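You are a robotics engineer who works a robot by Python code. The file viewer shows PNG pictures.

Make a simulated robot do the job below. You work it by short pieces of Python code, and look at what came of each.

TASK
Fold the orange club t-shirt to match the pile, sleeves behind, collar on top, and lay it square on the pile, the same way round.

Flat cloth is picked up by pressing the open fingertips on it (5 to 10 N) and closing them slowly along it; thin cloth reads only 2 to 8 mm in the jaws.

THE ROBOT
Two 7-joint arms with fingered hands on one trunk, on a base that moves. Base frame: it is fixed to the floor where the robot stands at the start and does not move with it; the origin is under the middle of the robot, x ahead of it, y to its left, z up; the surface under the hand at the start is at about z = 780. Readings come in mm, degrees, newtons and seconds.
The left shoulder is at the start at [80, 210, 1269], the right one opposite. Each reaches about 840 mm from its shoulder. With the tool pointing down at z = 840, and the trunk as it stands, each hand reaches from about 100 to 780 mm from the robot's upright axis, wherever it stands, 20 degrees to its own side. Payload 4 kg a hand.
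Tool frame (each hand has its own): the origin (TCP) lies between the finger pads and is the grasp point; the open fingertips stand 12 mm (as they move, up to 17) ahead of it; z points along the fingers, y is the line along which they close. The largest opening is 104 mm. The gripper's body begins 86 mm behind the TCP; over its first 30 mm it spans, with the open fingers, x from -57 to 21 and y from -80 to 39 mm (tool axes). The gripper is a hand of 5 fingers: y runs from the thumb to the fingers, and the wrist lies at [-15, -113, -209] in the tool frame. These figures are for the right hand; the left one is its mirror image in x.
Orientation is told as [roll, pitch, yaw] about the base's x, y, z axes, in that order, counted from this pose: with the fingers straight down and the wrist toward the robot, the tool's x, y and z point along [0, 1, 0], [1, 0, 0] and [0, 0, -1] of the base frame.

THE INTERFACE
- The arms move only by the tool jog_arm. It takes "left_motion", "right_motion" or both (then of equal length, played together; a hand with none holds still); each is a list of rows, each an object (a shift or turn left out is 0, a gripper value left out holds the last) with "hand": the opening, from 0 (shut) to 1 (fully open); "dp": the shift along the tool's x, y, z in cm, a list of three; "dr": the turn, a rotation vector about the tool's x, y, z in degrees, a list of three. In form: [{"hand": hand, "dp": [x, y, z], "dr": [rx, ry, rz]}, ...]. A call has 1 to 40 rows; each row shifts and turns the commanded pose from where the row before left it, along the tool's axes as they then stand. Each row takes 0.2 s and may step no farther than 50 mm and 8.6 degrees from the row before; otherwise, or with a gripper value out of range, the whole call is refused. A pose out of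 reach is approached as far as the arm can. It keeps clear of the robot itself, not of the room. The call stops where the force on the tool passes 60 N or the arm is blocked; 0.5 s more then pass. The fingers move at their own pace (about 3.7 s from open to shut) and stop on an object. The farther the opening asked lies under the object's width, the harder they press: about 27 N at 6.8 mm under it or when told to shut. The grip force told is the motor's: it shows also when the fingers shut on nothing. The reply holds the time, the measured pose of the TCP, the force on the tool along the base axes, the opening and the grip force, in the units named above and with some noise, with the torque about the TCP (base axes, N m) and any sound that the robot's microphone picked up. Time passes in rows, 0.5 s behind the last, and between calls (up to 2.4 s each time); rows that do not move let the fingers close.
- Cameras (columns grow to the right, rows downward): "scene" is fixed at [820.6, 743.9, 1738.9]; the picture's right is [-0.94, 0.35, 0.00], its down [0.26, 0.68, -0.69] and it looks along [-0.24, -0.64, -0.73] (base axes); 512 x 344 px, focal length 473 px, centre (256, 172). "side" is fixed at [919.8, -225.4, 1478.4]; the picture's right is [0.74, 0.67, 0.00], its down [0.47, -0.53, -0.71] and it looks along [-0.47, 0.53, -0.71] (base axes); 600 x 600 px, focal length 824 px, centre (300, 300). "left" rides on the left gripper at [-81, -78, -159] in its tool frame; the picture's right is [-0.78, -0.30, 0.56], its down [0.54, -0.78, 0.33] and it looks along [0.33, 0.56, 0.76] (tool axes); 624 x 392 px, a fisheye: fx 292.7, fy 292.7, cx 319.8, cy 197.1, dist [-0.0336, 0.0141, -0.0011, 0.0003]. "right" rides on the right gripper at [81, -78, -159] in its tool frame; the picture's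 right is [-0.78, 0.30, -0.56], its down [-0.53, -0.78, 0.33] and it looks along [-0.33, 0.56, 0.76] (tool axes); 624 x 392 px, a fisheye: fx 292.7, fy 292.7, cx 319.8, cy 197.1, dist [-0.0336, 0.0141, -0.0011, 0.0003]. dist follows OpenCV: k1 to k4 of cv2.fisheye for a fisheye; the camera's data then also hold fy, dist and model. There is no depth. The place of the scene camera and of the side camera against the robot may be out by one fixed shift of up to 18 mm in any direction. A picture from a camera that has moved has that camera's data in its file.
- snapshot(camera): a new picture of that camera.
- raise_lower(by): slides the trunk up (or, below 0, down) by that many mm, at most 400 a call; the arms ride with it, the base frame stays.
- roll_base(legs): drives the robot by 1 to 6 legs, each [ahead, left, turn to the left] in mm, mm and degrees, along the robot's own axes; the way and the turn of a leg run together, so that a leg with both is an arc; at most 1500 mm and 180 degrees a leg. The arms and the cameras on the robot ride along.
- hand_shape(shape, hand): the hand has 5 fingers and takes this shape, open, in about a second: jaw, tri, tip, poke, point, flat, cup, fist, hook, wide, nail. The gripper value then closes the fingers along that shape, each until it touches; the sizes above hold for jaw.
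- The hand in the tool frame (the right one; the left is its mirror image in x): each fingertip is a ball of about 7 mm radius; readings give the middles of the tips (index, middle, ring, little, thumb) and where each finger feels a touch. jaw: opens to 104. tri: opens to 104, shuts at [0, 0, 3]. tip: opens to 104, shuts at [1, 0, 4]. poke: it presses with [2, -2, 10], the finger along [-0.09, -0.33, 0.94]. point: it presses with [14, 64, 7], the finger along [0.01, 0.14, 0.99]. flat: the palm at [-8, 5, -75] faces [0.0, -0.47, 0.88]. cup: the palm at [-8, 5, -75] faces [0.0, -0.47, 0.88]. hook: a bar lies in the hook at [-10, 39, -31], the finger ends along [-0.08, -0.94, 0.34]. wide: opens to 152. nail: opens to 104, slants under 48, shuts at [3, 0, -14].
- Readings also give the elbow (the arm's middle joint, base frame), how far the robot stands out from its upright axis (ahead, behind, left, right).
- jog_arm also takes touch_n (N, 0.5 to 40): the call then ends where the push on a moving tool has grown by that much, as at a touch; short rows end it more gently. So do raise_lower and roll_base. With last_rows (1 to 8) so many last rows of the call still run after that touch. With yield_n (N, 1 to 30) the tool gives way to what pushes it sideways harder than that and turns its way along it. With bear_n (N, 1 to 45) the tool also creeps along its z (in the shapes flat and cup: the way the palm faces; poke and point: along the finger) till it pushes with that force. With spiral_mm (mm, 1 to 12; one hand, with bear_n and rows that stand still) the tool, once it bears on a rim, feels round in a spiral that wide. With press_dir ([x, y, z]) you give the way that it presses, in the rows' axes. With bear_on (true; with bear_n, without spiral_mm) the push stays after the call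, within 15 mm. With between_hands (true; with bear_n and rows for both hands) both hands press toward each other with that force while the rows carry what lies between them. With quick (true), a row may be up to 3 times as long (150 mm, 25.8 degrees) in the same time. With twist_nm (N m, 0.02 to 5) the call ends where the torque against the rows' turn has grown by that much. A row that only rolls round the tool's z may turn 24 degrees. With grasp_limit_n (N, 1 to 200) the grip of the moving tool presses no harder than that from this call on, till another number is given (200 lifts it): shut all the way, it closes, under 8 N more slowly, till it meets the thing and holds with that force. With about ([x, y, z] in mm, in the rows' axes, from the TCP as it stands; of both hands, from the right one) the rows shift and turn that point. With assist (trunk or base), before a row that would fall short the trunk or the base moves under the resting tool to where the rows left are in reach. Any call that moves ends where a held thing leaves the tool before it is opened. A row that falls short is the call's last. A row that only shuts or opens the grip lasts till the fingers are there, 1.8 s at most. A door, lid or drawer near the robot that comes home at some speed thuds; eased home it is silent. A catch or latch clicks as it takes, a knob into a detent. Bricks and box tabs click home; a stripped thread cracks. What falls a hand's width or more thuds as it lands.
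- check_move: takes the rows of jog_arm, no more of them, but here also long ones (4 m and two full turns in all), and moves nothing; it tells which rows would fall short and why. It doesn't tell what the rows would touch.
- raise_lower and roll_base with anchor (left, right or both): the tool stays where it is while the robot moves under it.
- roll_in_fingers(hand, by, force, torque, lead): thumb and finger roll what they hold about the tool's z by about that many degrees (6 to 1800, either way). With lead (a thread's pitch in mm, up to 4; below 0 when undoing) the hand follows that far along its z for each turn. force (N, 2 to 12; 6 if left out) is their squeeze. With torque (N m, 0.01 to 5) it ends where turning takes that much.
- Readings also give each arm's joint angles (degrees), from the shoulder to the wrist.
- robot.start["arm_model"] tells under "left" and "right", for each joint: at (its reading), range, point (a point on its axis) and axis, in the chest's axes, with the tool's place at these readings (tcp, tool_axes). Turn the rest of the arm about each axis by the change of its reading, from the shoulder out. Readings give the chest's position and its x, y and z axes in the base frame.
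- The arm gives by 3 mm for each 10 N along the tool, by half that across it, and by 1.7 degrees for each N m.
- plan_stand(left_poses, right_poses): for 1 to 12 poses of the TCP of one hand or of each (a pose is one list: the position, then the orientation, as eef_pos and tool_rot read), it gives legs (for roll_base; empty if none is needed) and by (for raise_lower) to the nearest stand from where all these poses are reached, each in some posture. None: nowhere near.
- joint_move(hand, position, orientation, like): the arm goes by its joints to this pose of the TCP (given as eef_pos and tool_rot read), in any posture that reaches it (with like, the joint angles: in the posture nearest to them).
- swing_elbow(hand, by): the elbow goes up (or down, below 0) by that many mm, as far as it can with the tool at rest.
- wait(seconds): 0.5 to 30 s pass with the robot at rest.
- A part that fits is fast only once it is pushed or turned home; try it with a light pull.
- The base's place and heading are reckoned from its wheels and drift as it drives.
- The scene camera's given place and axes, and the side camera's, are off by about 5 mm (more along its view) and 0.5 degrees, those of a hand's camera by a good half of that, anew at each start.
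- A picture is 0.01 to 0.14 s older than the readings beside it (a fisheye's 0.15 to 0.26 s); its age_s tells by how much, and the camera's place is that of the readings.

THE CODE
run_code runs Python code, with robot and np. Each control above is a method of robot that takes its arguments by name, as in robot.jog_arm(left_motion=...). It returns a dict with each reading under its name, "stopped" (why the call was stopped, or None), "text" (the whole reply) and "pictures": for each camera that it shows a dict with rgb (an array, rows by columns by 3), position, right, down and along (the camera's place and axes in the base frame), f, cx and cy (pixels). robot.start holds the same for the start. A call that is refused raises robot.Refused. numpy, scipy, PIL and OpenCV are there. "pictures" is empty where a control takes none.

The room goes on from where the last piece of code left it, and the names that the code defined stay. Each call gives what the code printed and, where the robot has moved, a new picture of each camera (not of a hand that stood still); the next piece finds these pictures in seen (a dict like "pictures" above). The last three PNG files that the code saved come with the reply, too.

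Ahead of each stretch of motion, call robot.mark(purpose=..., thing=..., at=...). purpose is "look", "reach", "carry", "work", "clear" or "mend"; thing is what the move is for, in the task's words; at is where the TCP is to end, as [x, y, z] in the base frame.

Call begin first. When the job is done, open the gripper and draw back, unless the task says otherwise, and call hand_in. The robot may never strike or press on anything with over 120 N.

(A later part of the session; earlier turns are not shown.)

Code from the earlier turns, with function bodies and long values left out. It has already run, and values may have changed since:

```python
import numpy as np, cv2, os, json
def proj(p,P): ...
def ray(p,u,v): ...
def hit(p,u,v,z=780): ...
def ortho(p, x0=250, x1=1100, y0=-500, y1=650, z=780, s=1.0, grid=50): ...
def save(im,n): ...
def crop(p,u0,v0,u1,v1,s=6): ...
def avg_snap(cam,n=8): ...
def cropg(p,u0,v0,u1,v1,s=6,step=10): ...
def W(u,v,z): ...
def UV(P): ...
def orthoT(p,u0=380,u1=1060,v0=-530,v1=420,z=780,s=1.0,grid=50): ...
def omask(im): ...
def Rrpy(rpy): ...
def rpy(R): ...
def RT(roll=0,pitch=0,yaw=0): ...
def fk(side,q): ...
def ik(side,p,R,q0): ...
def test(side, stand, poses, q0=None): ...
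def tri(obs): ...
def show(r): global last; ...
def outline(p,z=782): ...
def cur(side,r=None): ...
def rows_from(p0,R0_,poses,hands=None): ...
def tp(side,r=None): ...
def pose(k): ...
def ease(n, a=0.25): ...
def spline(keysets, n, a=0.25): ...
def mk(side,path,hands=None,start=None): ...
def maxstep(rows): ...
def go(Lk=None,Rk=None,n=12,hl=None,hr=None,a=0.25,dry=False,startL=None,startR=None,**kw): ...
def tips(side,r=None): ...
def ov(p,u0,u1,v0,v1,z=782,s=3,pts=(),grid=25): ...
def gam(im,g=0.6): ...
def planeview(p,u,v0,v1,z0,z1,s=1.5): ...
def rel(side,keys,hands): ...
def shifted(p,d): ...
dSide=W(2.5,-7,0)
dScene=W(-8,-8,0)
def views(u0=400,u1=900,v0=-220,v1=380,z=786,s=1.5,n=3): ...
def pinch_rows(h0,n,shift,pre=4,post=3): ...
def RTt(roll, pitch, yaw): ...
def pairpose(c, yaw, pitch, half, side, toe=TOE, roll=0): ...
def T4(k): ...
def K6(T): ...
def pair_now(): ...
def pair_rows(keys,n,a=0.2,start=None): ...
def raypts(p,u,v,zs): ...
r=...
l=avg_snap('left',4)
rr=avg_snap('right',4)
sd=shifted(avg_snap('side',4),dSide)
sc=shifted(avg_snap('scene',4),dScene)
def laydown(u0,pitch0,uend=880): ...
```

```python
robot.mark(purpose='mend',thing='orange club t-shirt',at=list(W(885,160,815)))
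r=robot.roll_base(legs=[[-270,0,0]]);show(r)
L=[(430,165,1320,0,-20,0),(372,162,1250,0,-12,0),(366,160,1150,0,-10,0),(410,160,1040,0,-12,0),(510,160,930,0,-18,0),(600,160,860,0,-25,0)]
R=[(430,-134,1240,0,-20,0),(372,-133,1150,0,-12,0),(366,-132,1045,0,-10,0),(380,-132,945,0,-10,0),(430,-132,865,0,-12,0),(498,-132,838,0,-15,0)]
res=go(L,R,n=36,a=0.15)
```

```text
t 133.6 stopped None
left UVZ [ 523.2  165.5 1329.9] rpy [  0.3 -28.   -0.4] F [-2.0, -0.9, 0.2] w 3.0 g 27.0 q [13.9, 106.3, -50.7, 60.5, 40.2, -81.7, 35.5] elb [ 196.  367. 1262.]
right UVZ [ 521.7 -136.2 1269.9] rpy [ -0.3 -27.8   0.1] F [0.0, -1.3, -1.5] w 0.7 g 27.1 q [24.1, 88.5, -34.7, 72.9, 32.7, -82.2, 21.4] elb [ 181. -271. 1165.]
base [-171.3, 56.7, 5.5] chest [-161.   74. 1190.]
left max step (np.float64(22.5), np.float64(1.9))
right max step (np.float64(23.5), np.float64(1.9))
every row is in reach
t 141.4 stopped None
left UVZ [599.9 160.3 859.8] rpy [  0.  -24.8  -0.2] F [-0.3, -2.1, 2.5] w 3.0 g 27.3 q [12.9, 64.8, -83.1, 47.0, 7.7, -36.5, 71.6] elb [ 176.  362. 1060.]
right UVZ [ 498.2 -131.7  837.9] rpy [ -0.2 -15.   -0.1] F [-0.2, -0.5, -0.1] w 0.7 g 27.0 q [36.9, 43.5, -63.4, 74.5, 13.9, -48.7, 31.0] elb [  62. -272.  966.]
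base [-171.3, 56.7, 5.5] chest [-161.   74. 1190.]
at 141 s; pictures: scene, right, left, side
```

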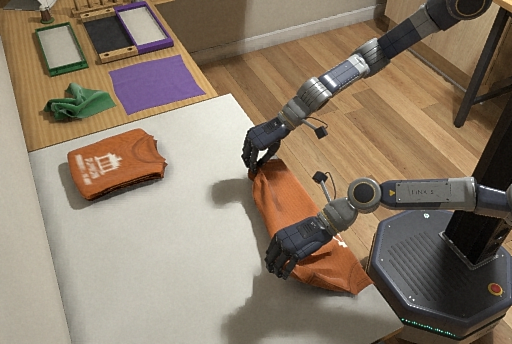

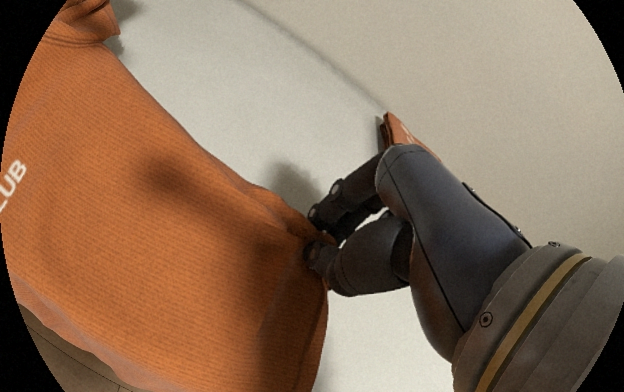

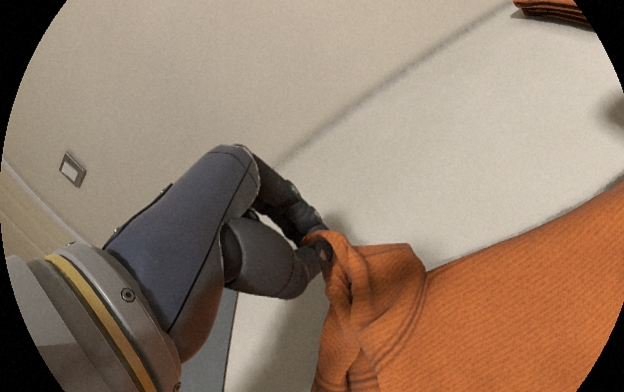

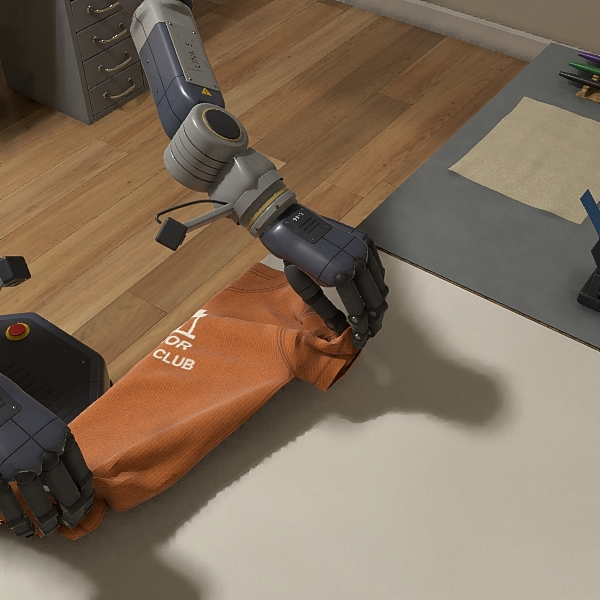

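```python
r=robot.roll_base(legs=[[282,0,0]]);show(r)
a,b=views(u0=380,u1=960,v0=-220,v1=380,s=1.8,z=786)
```

```text
t 144.8 stopped None
left UVZ [878.4 155.9 858.9] rpy [  0.  -24.8  -0.3] F [-0.4, -2.6, 1.4] w 3.0 g 27.1 q [12.8, 64.8, -83.1, 46.7, 7.8, -36.4, 71.6] elb [ 454.  358. 1060.]
right UVZ [ 775.7 -135.8  837.4] rpy [ -0.2 -15.   -0.3] F [-1.0, -0.8, 0.7] w 0.7 g 27.0 q [36.8, 43.5, -63.4, 74.4, 13.9, -48.7, 31.0] elb [ 339. -274.  966.]
base [102.3, 87.6, 5.6] chest [ 117.   71. 1190.]
at 145 s; pictures: scene, right, left, side, a.png, b.png
```

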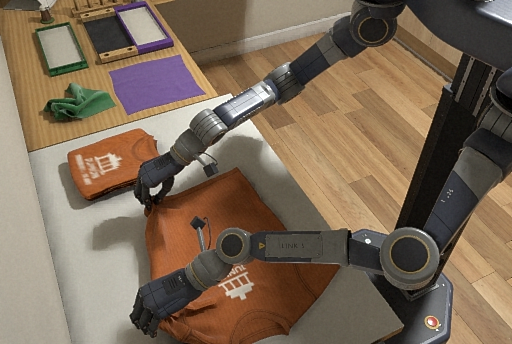

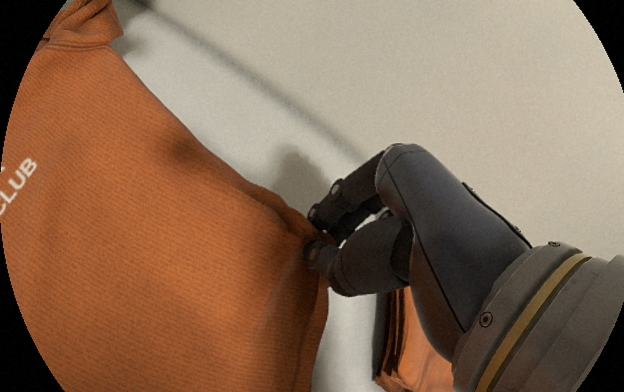

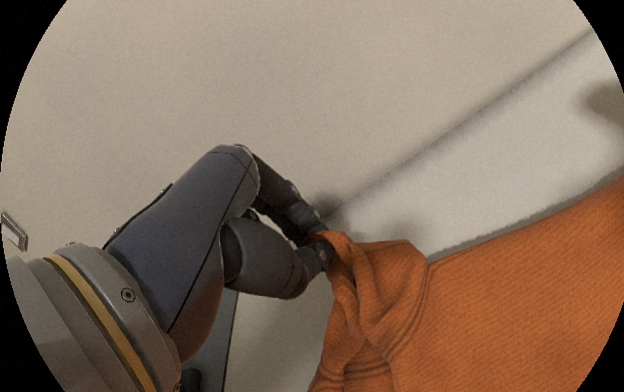

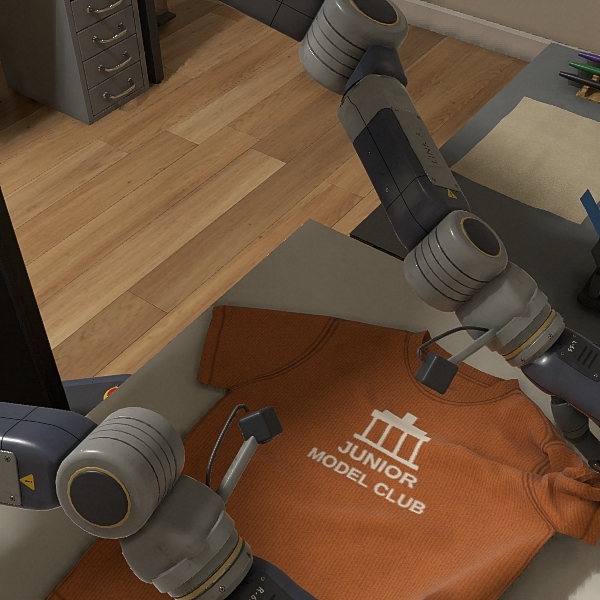

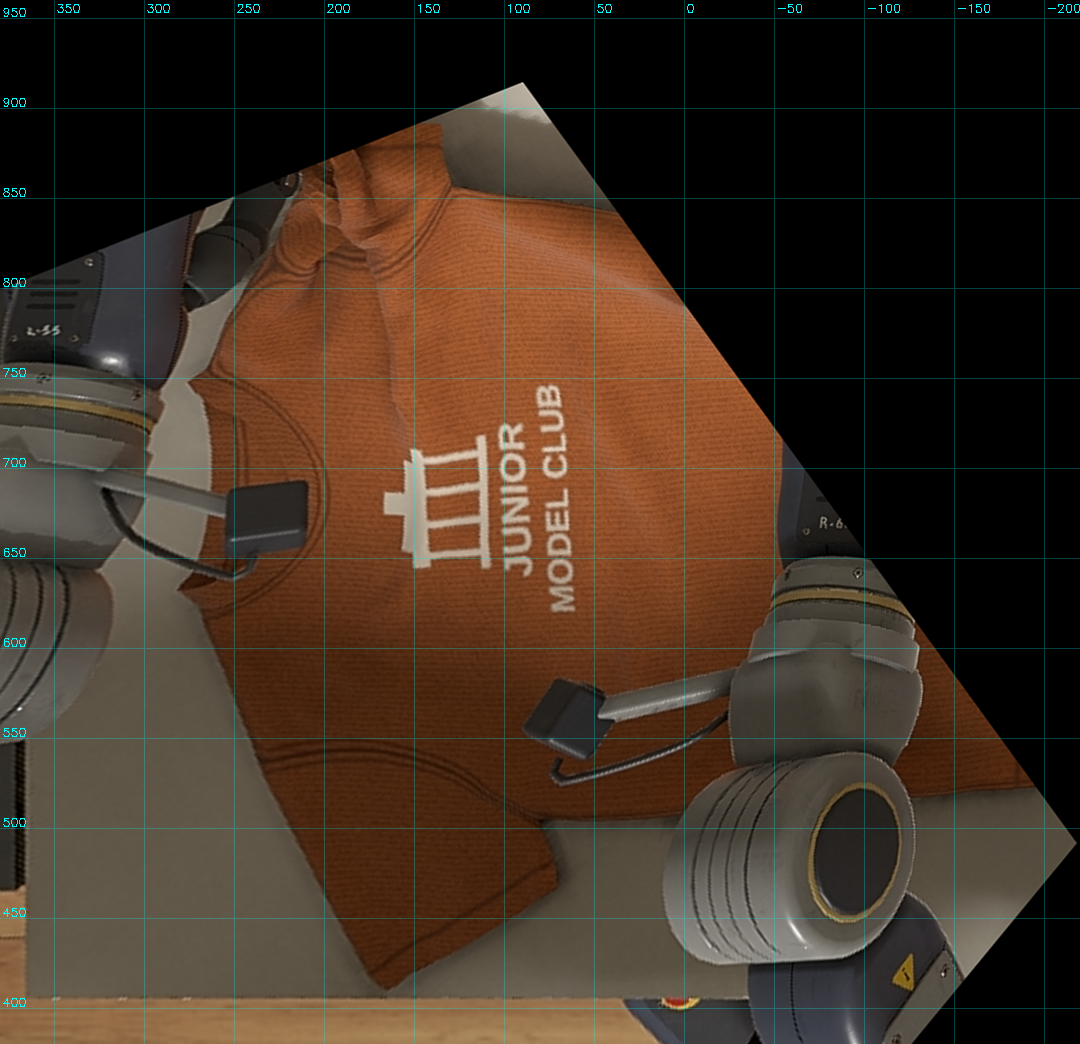

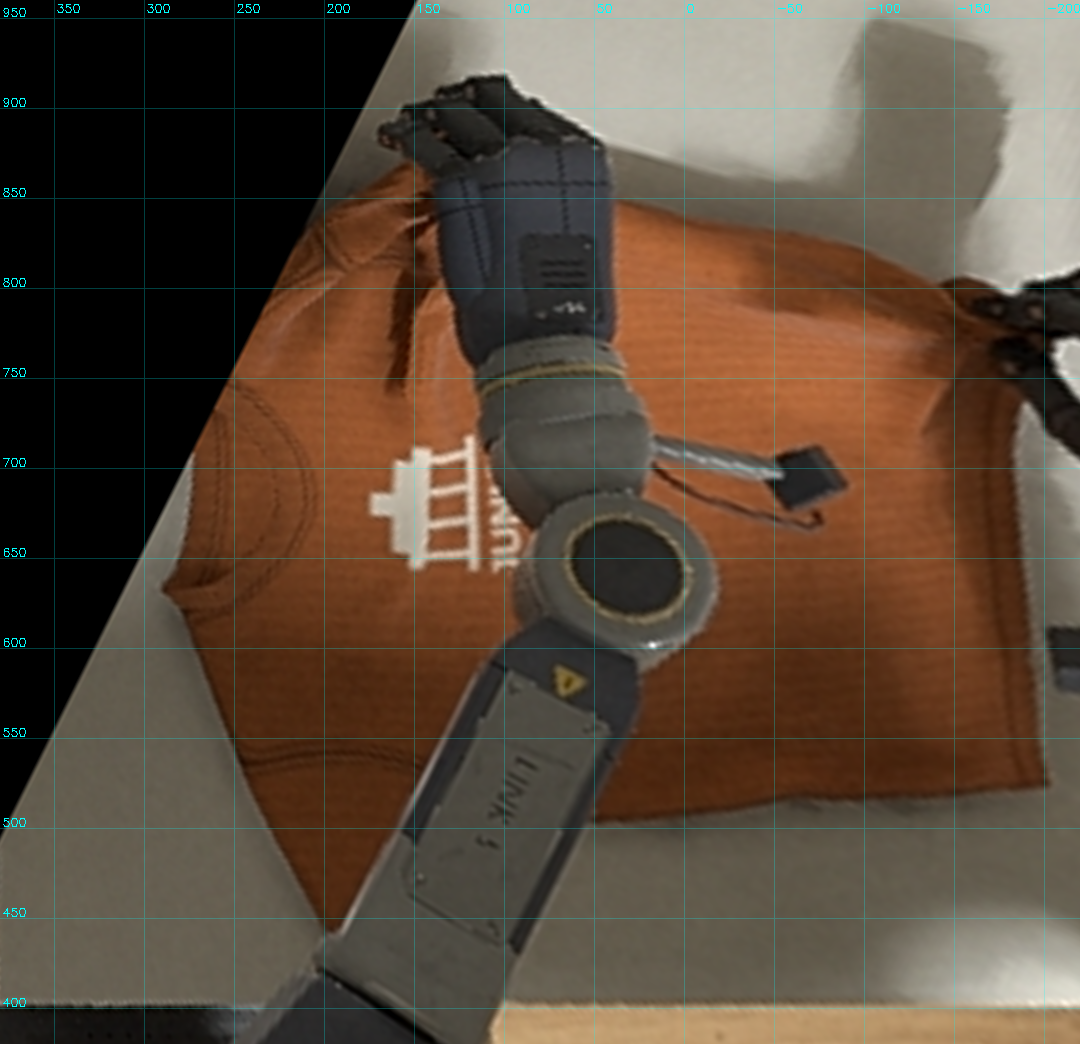

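```python
r=go([(897,168,822,0,-32,0)],[(803,-134,808,0,-15,0)],n=5,a=0.2)
robot.mark(purpose='clear',thing='orange club t-shirt',at=list(W(870,190,880)))
kl=[(1,1,0,0,0,0),(2,2,1,0,0,0),(3,3,2,0,0,0),(4,4,4,0,0,0),(5,5,6,0,0,0),(6,7,9,0,0,0),(8,9,14,0,0,0),(9,12,24,0,1,0),(6,16,40,0,3,0),(-4,24,56,0,7,0),(-20,36,66,0,12,0)]
kr=[(2,0,0,0,0,0),(4,0,0,0,0,0),(7,0,0,0,0,0),(11,0,1,0,0,0),(16,0,2,0,0,0),(23,0,3,0,0,0),(31,0,5,0,0,0),(39,0,12,0,0,0),(41,-3,28,0,1,0),(36,-9,48,0,3,0),(25,-16,64,0,6,0)]
args=dict(left_motion=rel('left',kl,[0.45]*11),right_motion=rel('right',kr,[0.45]*11))
c=robot.check_move(**args);print(c['text'][:300])
if 'every row is in reach' in c['text']:
    r=robot.jog_arm(**args);show(r)
l=avg_snap('left',4);rr=avg_snap('right',4)
save(np.hstack([ov(l,600,980,40,330,z=785,s=2.2),ov(rr,600,980,-240,50,z=785,s=2.2)]),'a.png')
```

```text
left max step (np.float64(10.0), np.float64(1.7))
right max step (np.float64(9.3), np.float64(0.1))
every row is in reach
t 146.3 stopped None
left UVZ [895.8 167.1 821.9] rpy [ -0.1 -32.    0.1] F [-3.0, -1.8, 1.5] w 3.0 g 26.8 q [8.7, 58.9, -79.7, 35.5, -18.7, -27.2, 92.2] elb [ 444.  337. 1032.]
right UVZ [ 802.3 -134.5  808.9] rpy [ -0.2 -15.1  -0.2] F [-0.4, -0.9, 0.8] w 0.7 g 26.6 q [31.2, 45.5, -61.8, 63.2, 14.1, -41.4, 31.9] elb [ 358. -263.  973.]
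base [102.4, 87.6, 5.6] chest [ 116.   71. 1190.]
every row is in reach
left fingertips at the last pose, as now bent (base frame): [[862.0, 293.0, 889.0], [858.0, 305.0, 889.0], [850.0, 320.0, 890.0], [847.0, 336.0, 902.0], [849.0, 294.0, 889.0]]
right fingertips at the last pose, as now bent (base frame): [[848.0, -56.0, 869.0], [849.0, -74.0, 87
t 149.0 stopped None
left UVZ [876.2 204.7 889.3] rpy [ -0.2 -20.1   0.3] F [1.1, -1.2, -0.5] w 45.5 g 0.1 q [20.2, 70.3, -85.2, 51.4, 25.0, -38.4, 58.7] elb [ 453.  395. 1087.]
right UVZ [ 826.7 -149.7  873.1] rpy [-0.1 -9.3  0.2] F [0.3, -1.2, -0.1] w 46.0 g 0.0 q [28.4, 58.1, -59.7, 58.5, 30.2, -51.5, 23.9] elb [ 401. -275. 1023.]
base [102.4, 87.6, 5.6] chest [ 116.   72. 1190.]
at 149 s; pictures: scene, right, left, side, a.png
```

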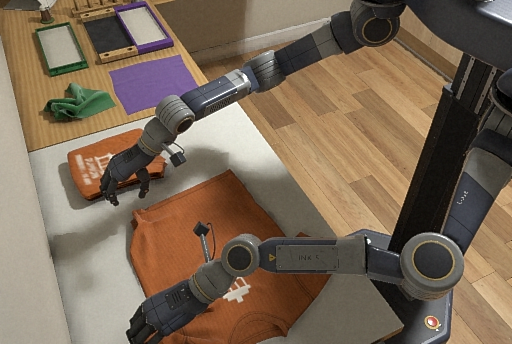

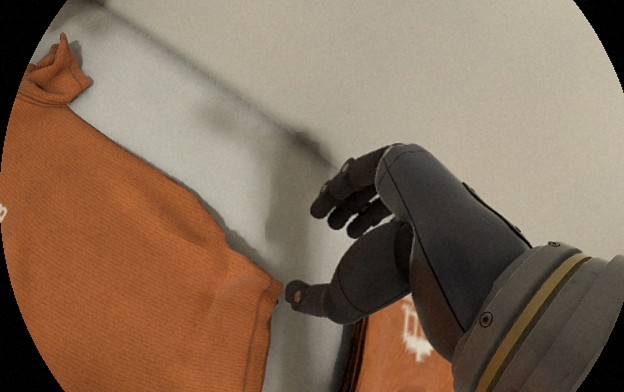

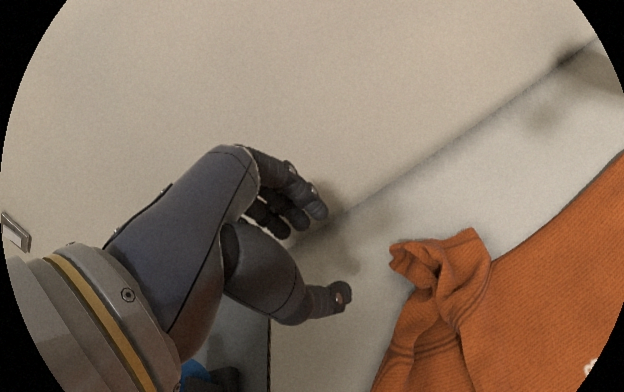

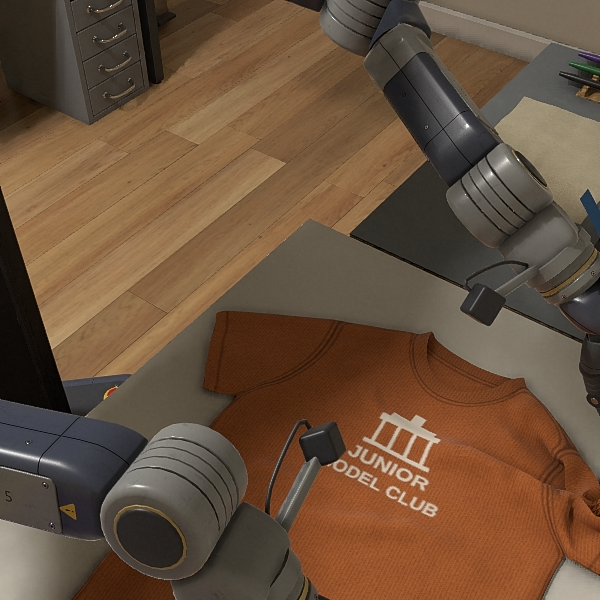

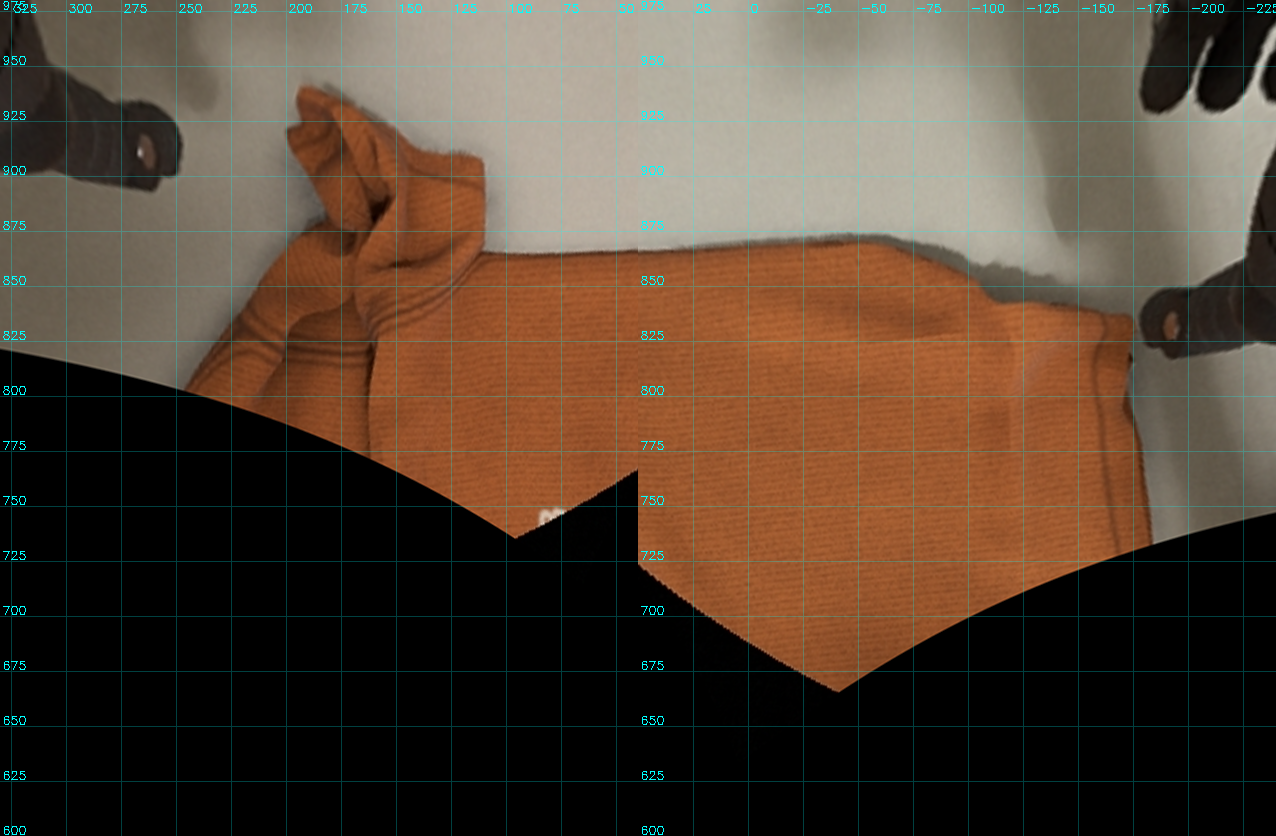

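```python
a,b=views(u0=380,u1=960,v0=-240,v1=340,s=1.8,z=783)
# drift check: wall/table line, underarm and pile corner seen by hand cameras and fixed cameras
print('underarm L',np.round(UV(hit(l,491,262,783))),'R',np.round(UV(hit(rr,67,104,783))))
print('hem bump R',np.round(UV(hit(rr,281,284,790))),'scene',np.round(UV(hit(b,132,213,790))))
save(gam(cropg(l,360,200,540,392,5),0.7),'c.png')
```

```text
underarm L [866. 112. 783.] R [868. 107. 783.]
hem bump R [ 833. -170.  790.] scene [ 833. -167.  790.]
at 149 s; pictures: a.png, b.png, c.png
```

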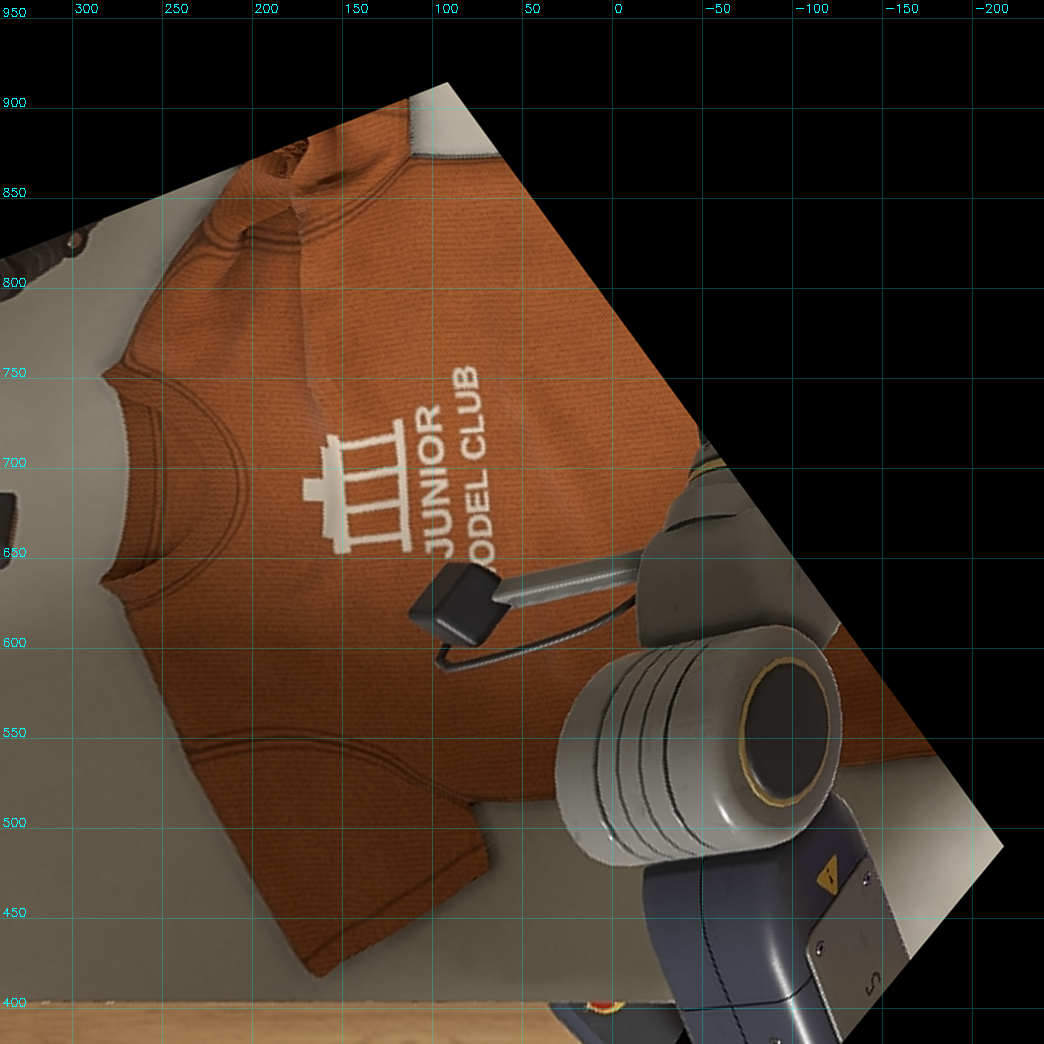

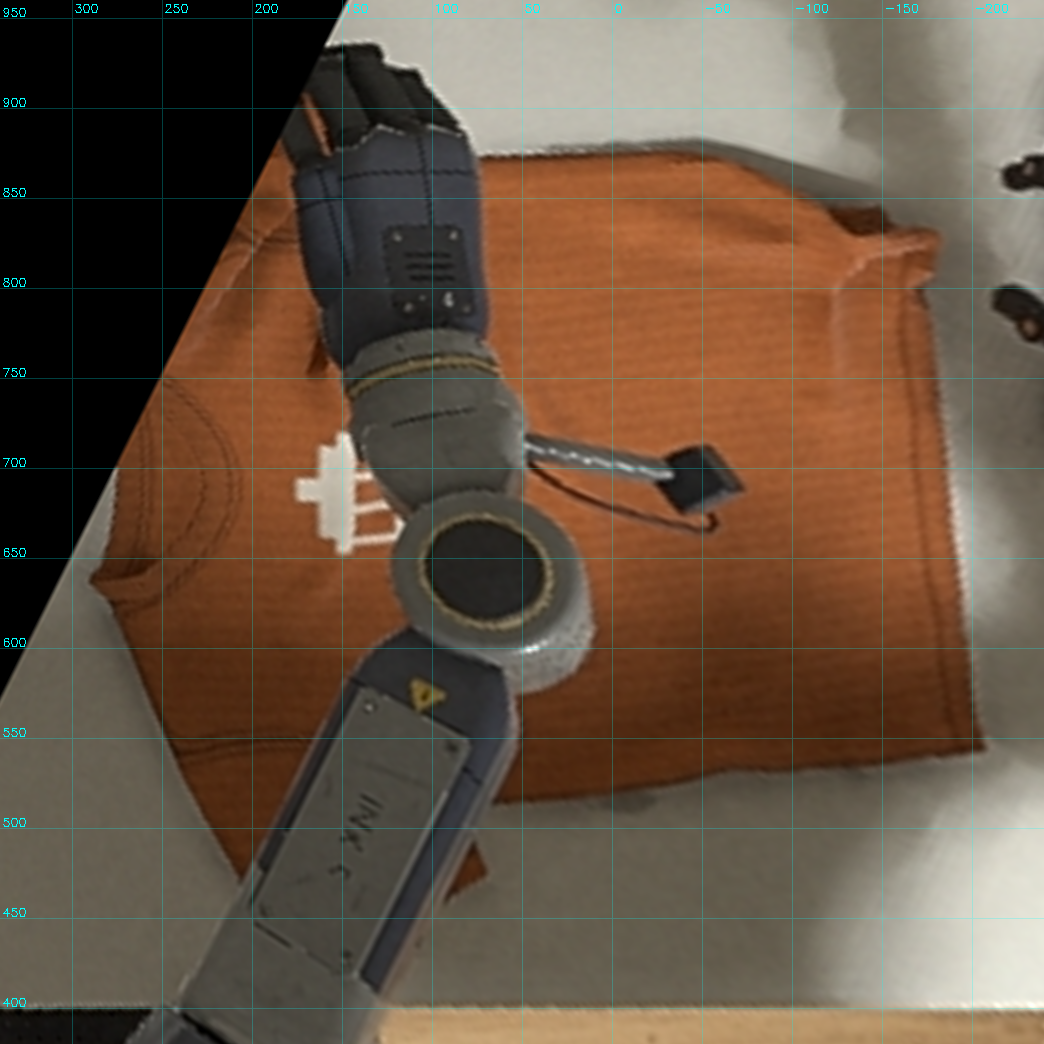

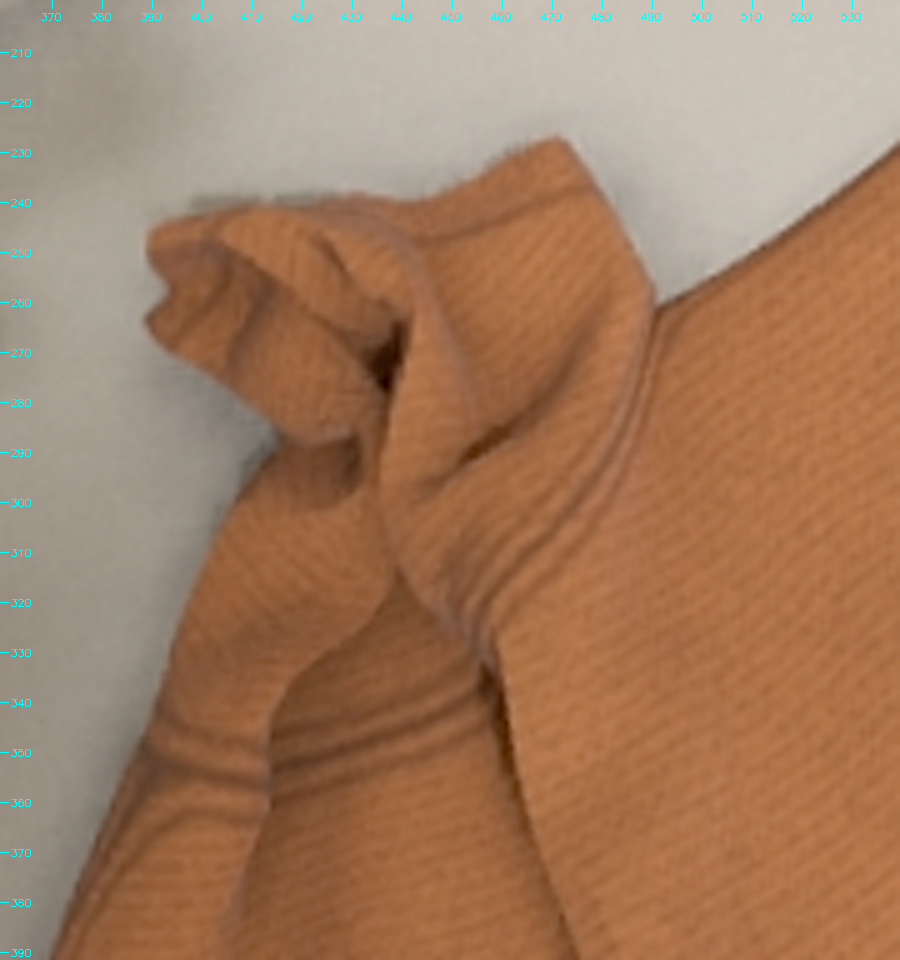

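```python
rr=avg_snap('right',8);sc=shifted(avg_snap('scene',10),dScene)
save(gam(cropg(rr,160,170,310,350,6),0.75),'a.png')
save(gam(cropg(sc,110,190,180,260,14),0.75),'b.png')
```

```text
at 149 s; pictures: a.png, b.png
```

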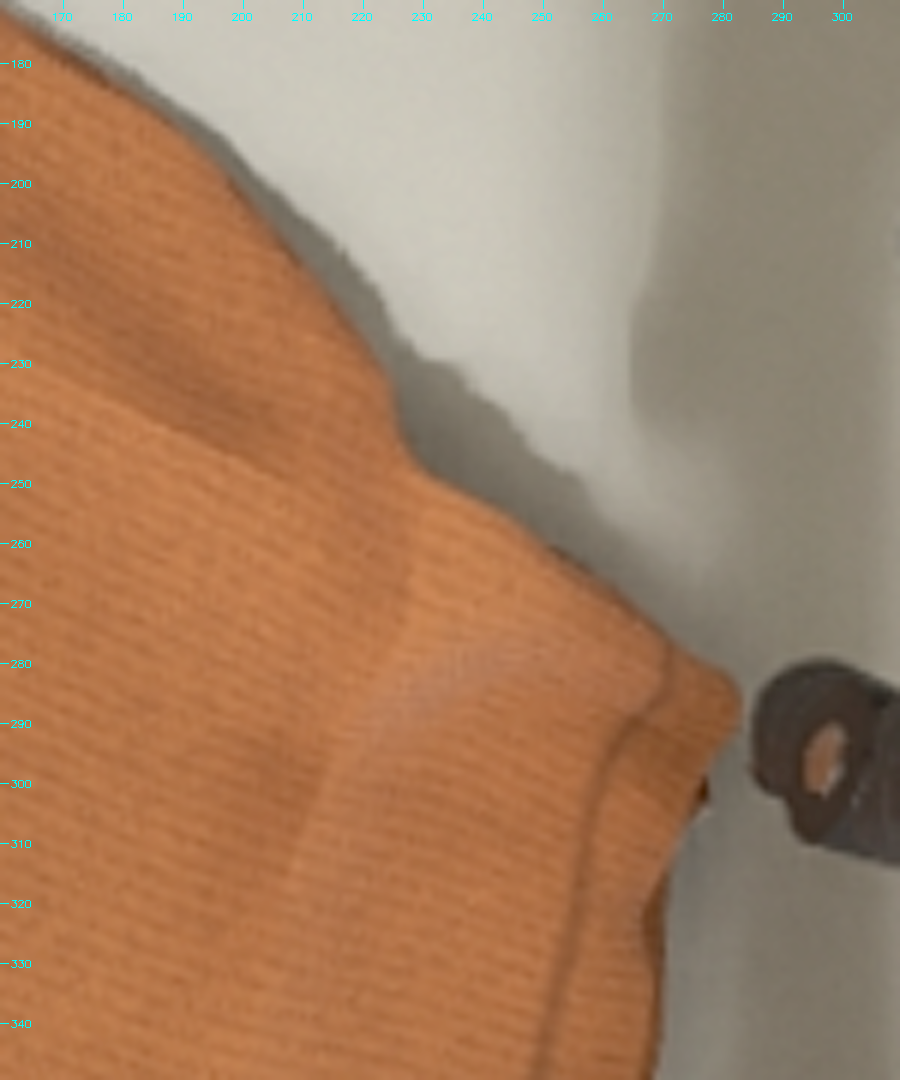

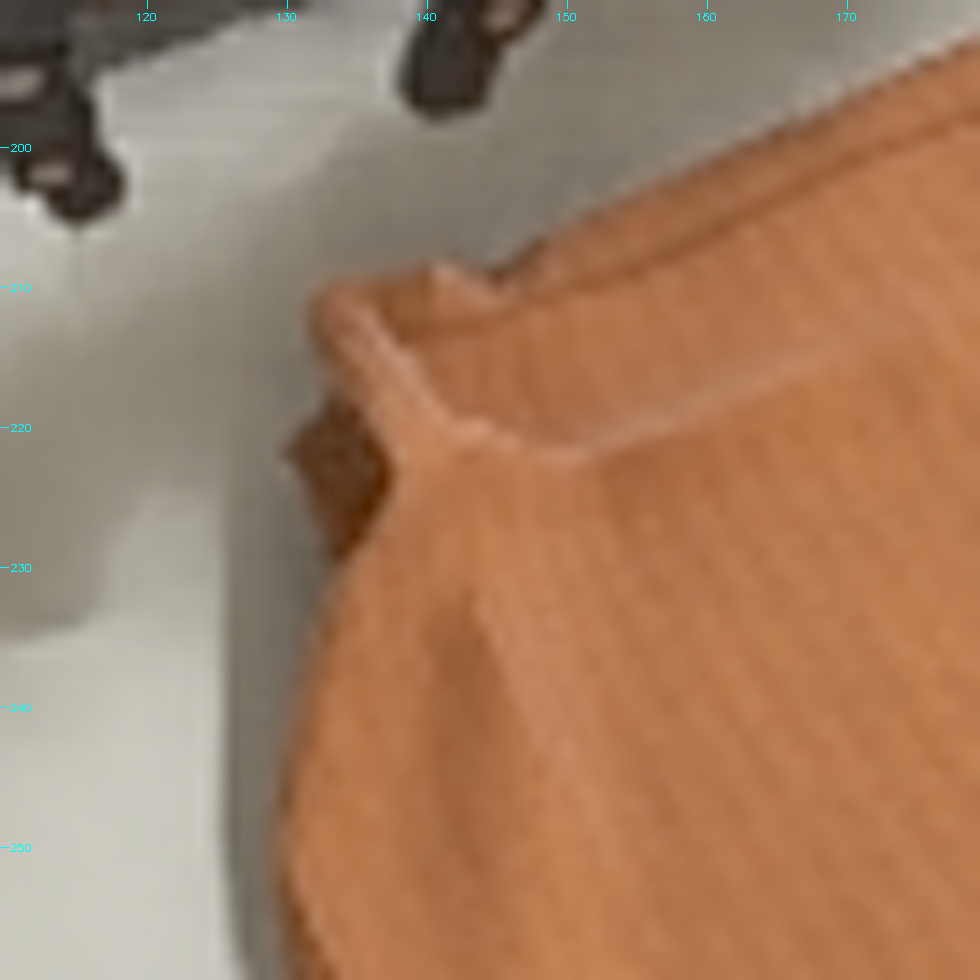

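```python
for uv in [(130,222),(133.5,229),(133.5,218),(137,223)]: print(uv,np.round(UV(hit(sc,*uv,784)),1))
for uv in [(252,260),(268,273)]: print('R',uv,np.round(UV(hit(rr,*uv,784)),1))
X,e=tri([(rr,(283,286)),(sc,(132,211.5))]);print('hump',np.round(UV(X)),e)
print('edge R',np.round(UV(hit(rr,180,184,784))),'scene',np.round(UV(hit(sc,129.5,250,784))))
print('pile corner scene',np.round(UV(hit(sc,163.5,177,783))))
```

```text
(130, 222) [ 845.4 -146.5  784. ]
(133.5, 229) [ 843.8 -121.3  784. ]
(133.5, 218) [ 833.9 -155.   784. ]
(137, 223) [ 830.5 -135.6  784. ]
R (252, 260) [ 843.6 -137.9  784. ]
R (268, 273) [ 839.8 -156.9  784. ]
hump [ 832. -172.  790.] [array([-0.4,  0.1]), array([-0.1, -0.1])]
edge R [871. -45. 784.] scene [870. -65. 784.]
pile corner scene [ 719. -258.  783.]
at 149 s; pictures: none, as the robot has not moved
```

```python
robot.mark(purpose='mend',thing='orange club t-shirt',at=list(W(838,-134,793)))
r=go([(820,216,865,0,-7,0),(786,222,822,0,0,0)],[(814,-137,835,0,-2,0),(809,-134,797,0,0,0)],n=9,hl=0.48,hr=0.45)
print(np.round(tips('right')))
hs=np.linspace(0.45,1.0,12)[1:]
rows=[{'hand':0.45}]*4+[{'hand':float(h),'dp':[0,2.9/11,0]} for h in hs]+[{'hand':1.0}]*2
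r=robot.jog_arm(right_motion=rows,bear_n=5);show(r)
rr=avg_snap('right',4);l=avg_snap('left',4)
save(np.hstack([ov(l,700,940,100,310,z=784,s=3,pts=tips('left')),ov(rr,700,940,-220,-10,z=784,s=3,pts=tips('right'))]),'a.png')
```

```text
left max step (np.float64(16.3), np.float64(3.5))
right max step (np.float64(11.1), np.float64(2.0))
every row is in reach
t 151.4 stopped None
left UVZ [786.1 221.7 821.4] rpy [ 0.   0.  -0.1] F [-0.1, -0.6, 2.8] w 49.0 g 0.1 q [26.5, 67.5, -87.4, 59.1, 43.6, -51.6, 45.1] elb [ 435.  421. 1074.]
right UVZ [ 809.8 -134.5  796. ] rpy [-0.1  0.3 -0.2] F [0.6, 0.4, 0.5] w 46.0 g 0.0 q [21.8, 56.4, -59.2, 46.6, 32.9, -51.0, 21.6] elb [ 410. -247. 1015.]
base [102.4, 87.6, 5.6] chest [ 116.   72. 1190.]
[[ 840. -129.  792.]
 [ 841. -146.  791.]
 [ 841. -162.  795.]
 [ 842. -178.  808.]
 [ 778. -134.  793.]]
t 155.3 stopped None
left UVZ [786.2 222.1 821.7] rpy [ 0.   0.  -0.1] F [-0.6, -1.1, 2.3] w 49.0 g 0.1 q [26.4, 67.5, -87.4, 59.1, 43.6, -51.6, 45.1] elb [ 435.  421. 1074.]
right UVZ [ 839.6 -133.5  789.4] rpy [-0.1  0.  -0.1] F [0.0, -0.2, 3.5] w 95.9 g 0.1 q [14.7, 60.7, -56.3, 32.4, 37.2, -45.0, 16.5] elb [ 433. -223. 1033.]
base [102.4, 87.6, 5.6] chest [ 116.   72. 1190.]
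at 156 s; pictures: scene, right, left, side, a.png
```

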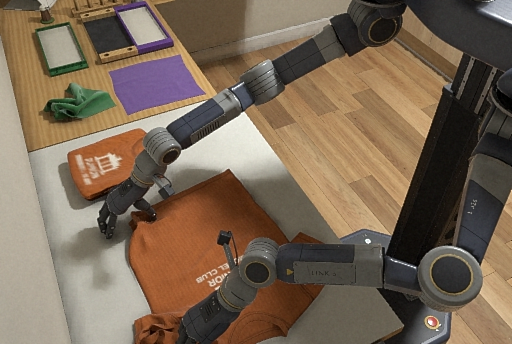

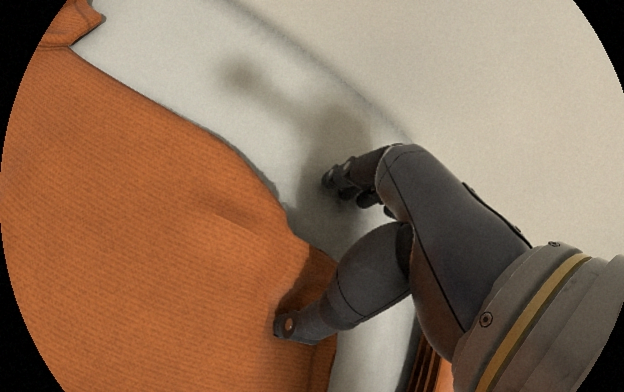

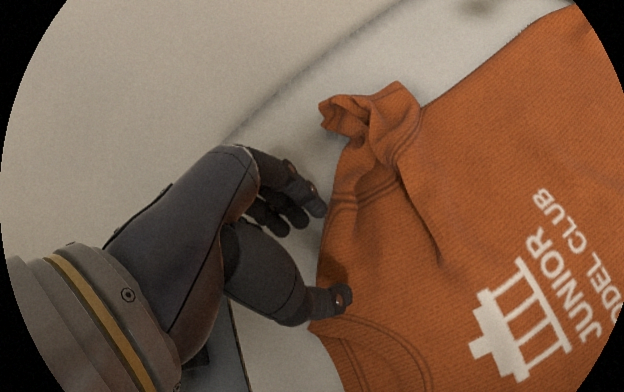

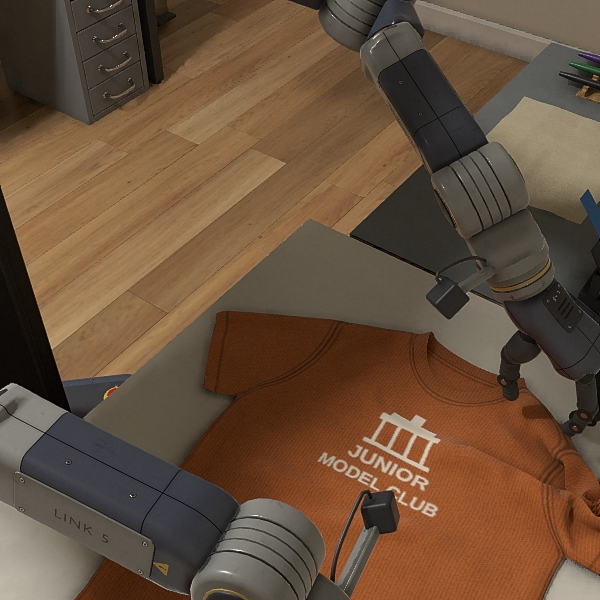

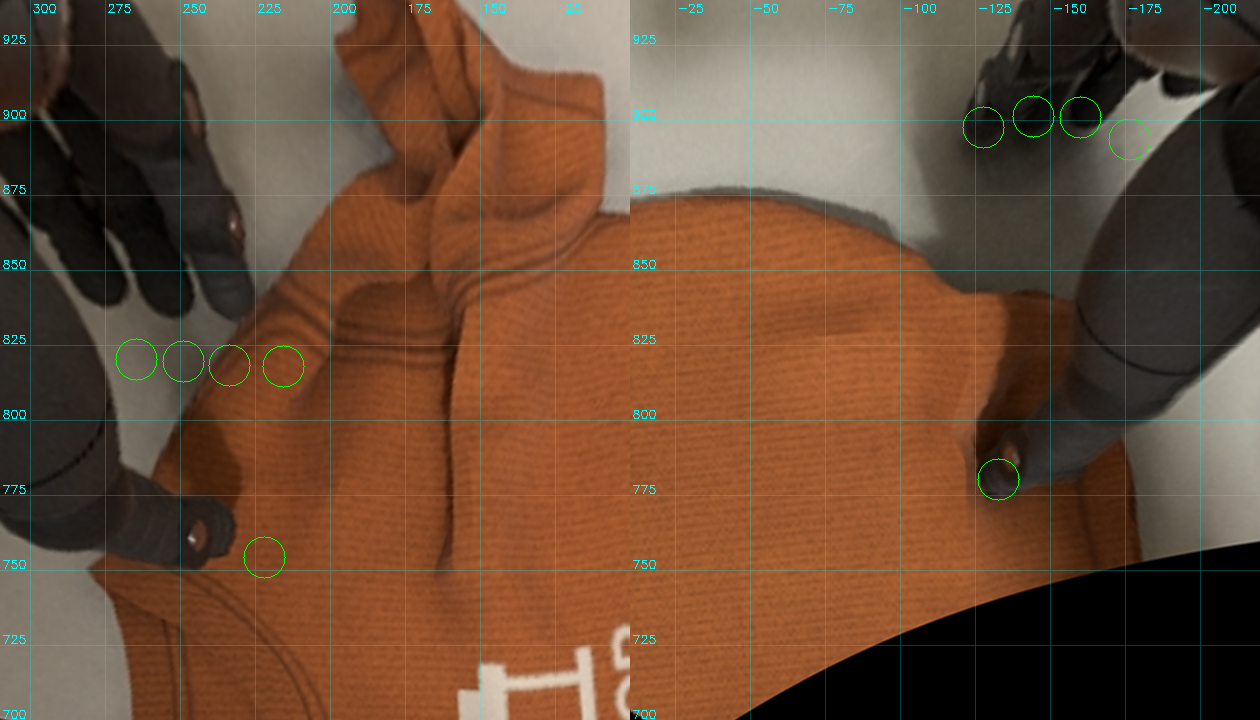

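```python
robot.mark(purpose='reach',thing='orange club t-shirt',at=list(W(803,-138,793)))
n=11
r=go([(787,222.5,818,0,0,0),(788,223,808,0,0,0),(788.5,223,800,0,0,0),(789,223,797,0,0,0)],[(836,-134,812,0,0,0),(820,-136,826,0,0,0),(805,-138,815,0,0,0),(803,-138,799,0,0,0)],n=13,a=0.1,hr=[1.0]+[0.38]*12)
r=robot.jog_arm(left_motion=pinch_rows(0.48,8,0,pre=5),right_motion=pinch_rows(0.38,7,0,pre=6),bear_n=7);show(r)
print(r['left_fingertips'],r['right_fingertips'])
a=avg_snap('left',3);b=avg_snap('right',3)
save(np.hstack([gam(crop(a,260,150,440,330,4)),gam(crop(b,200,150,380,330,4))]),'a.png')
```

```text
left max step (np.float64(3.4), np.float64(0.0))
right max step (np.float64(7.6), np.float64(0.1))
every row is in reach
t 159.7 stopped None
left UVZ [789.2 222.8 797. ] rpy [ 0.   0.  -0.2] F [-1.1, -1.2, 2.7] w 49.0 g 0.0 q [25.1, 65.9, -88.8, 55.2, 43.2, -47.9, 45.1] elb [ 435.  413. 1067.]
right UVZ [ 801.6 -139.   796.8] rpy [-0.1  0.3 -0.2] F [0.4, -1.3, 1.0] w 39.8 g 0.1 q [23.5, 54.6, -58.0, 49.8, 31.1, -52.4, 21.1] elb [ 401. -252. 1007.]
base [102.4, 87.6, 5.6] chest [ 116.   72. 1190.]
t 165.8 stopped None
left UVZ [788.9 221.2 792.4] rpy [ 0.  -0.2 -0.2] F [0.2, -1.7, 6.6] w 3.9 g 27.6 q [24.5, 65.2, -88.5, 54.1, 42.8, -47.1, 44.9] elb [ 434.  410. 1063.]
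right UVZ [ 802.1 -139.7  793. ] rpy [ 0.1 -0.1 -0.2] F [1.6, -2.0, 7.3] w 1.4 g 26.8 q [23.1, 54.3, -57.6, 48.6, 31.2, -51.2, 20.7] elb [ 401. -250. 1006.]
base [102.4, 87.6, 5.6] chest [ 114.   72. 1190.]
[[-1.9, 9.9, 3.2], [11.4, 6.7, 2.7], [26.5, 3.7, 0.8], [43.5, 5.8, -12.0], [-0.1, -2.0, 0.3]] [[7.7, 6.0, 3.2], [-10.6, 3.4, 1.8], [-27.9, 3.8, 0.6], [-43.1, 5.1, -12.2], [0.3, 5.3, -1.8]]
at 166 s; pictures: scene, right, left, side, a.png
```

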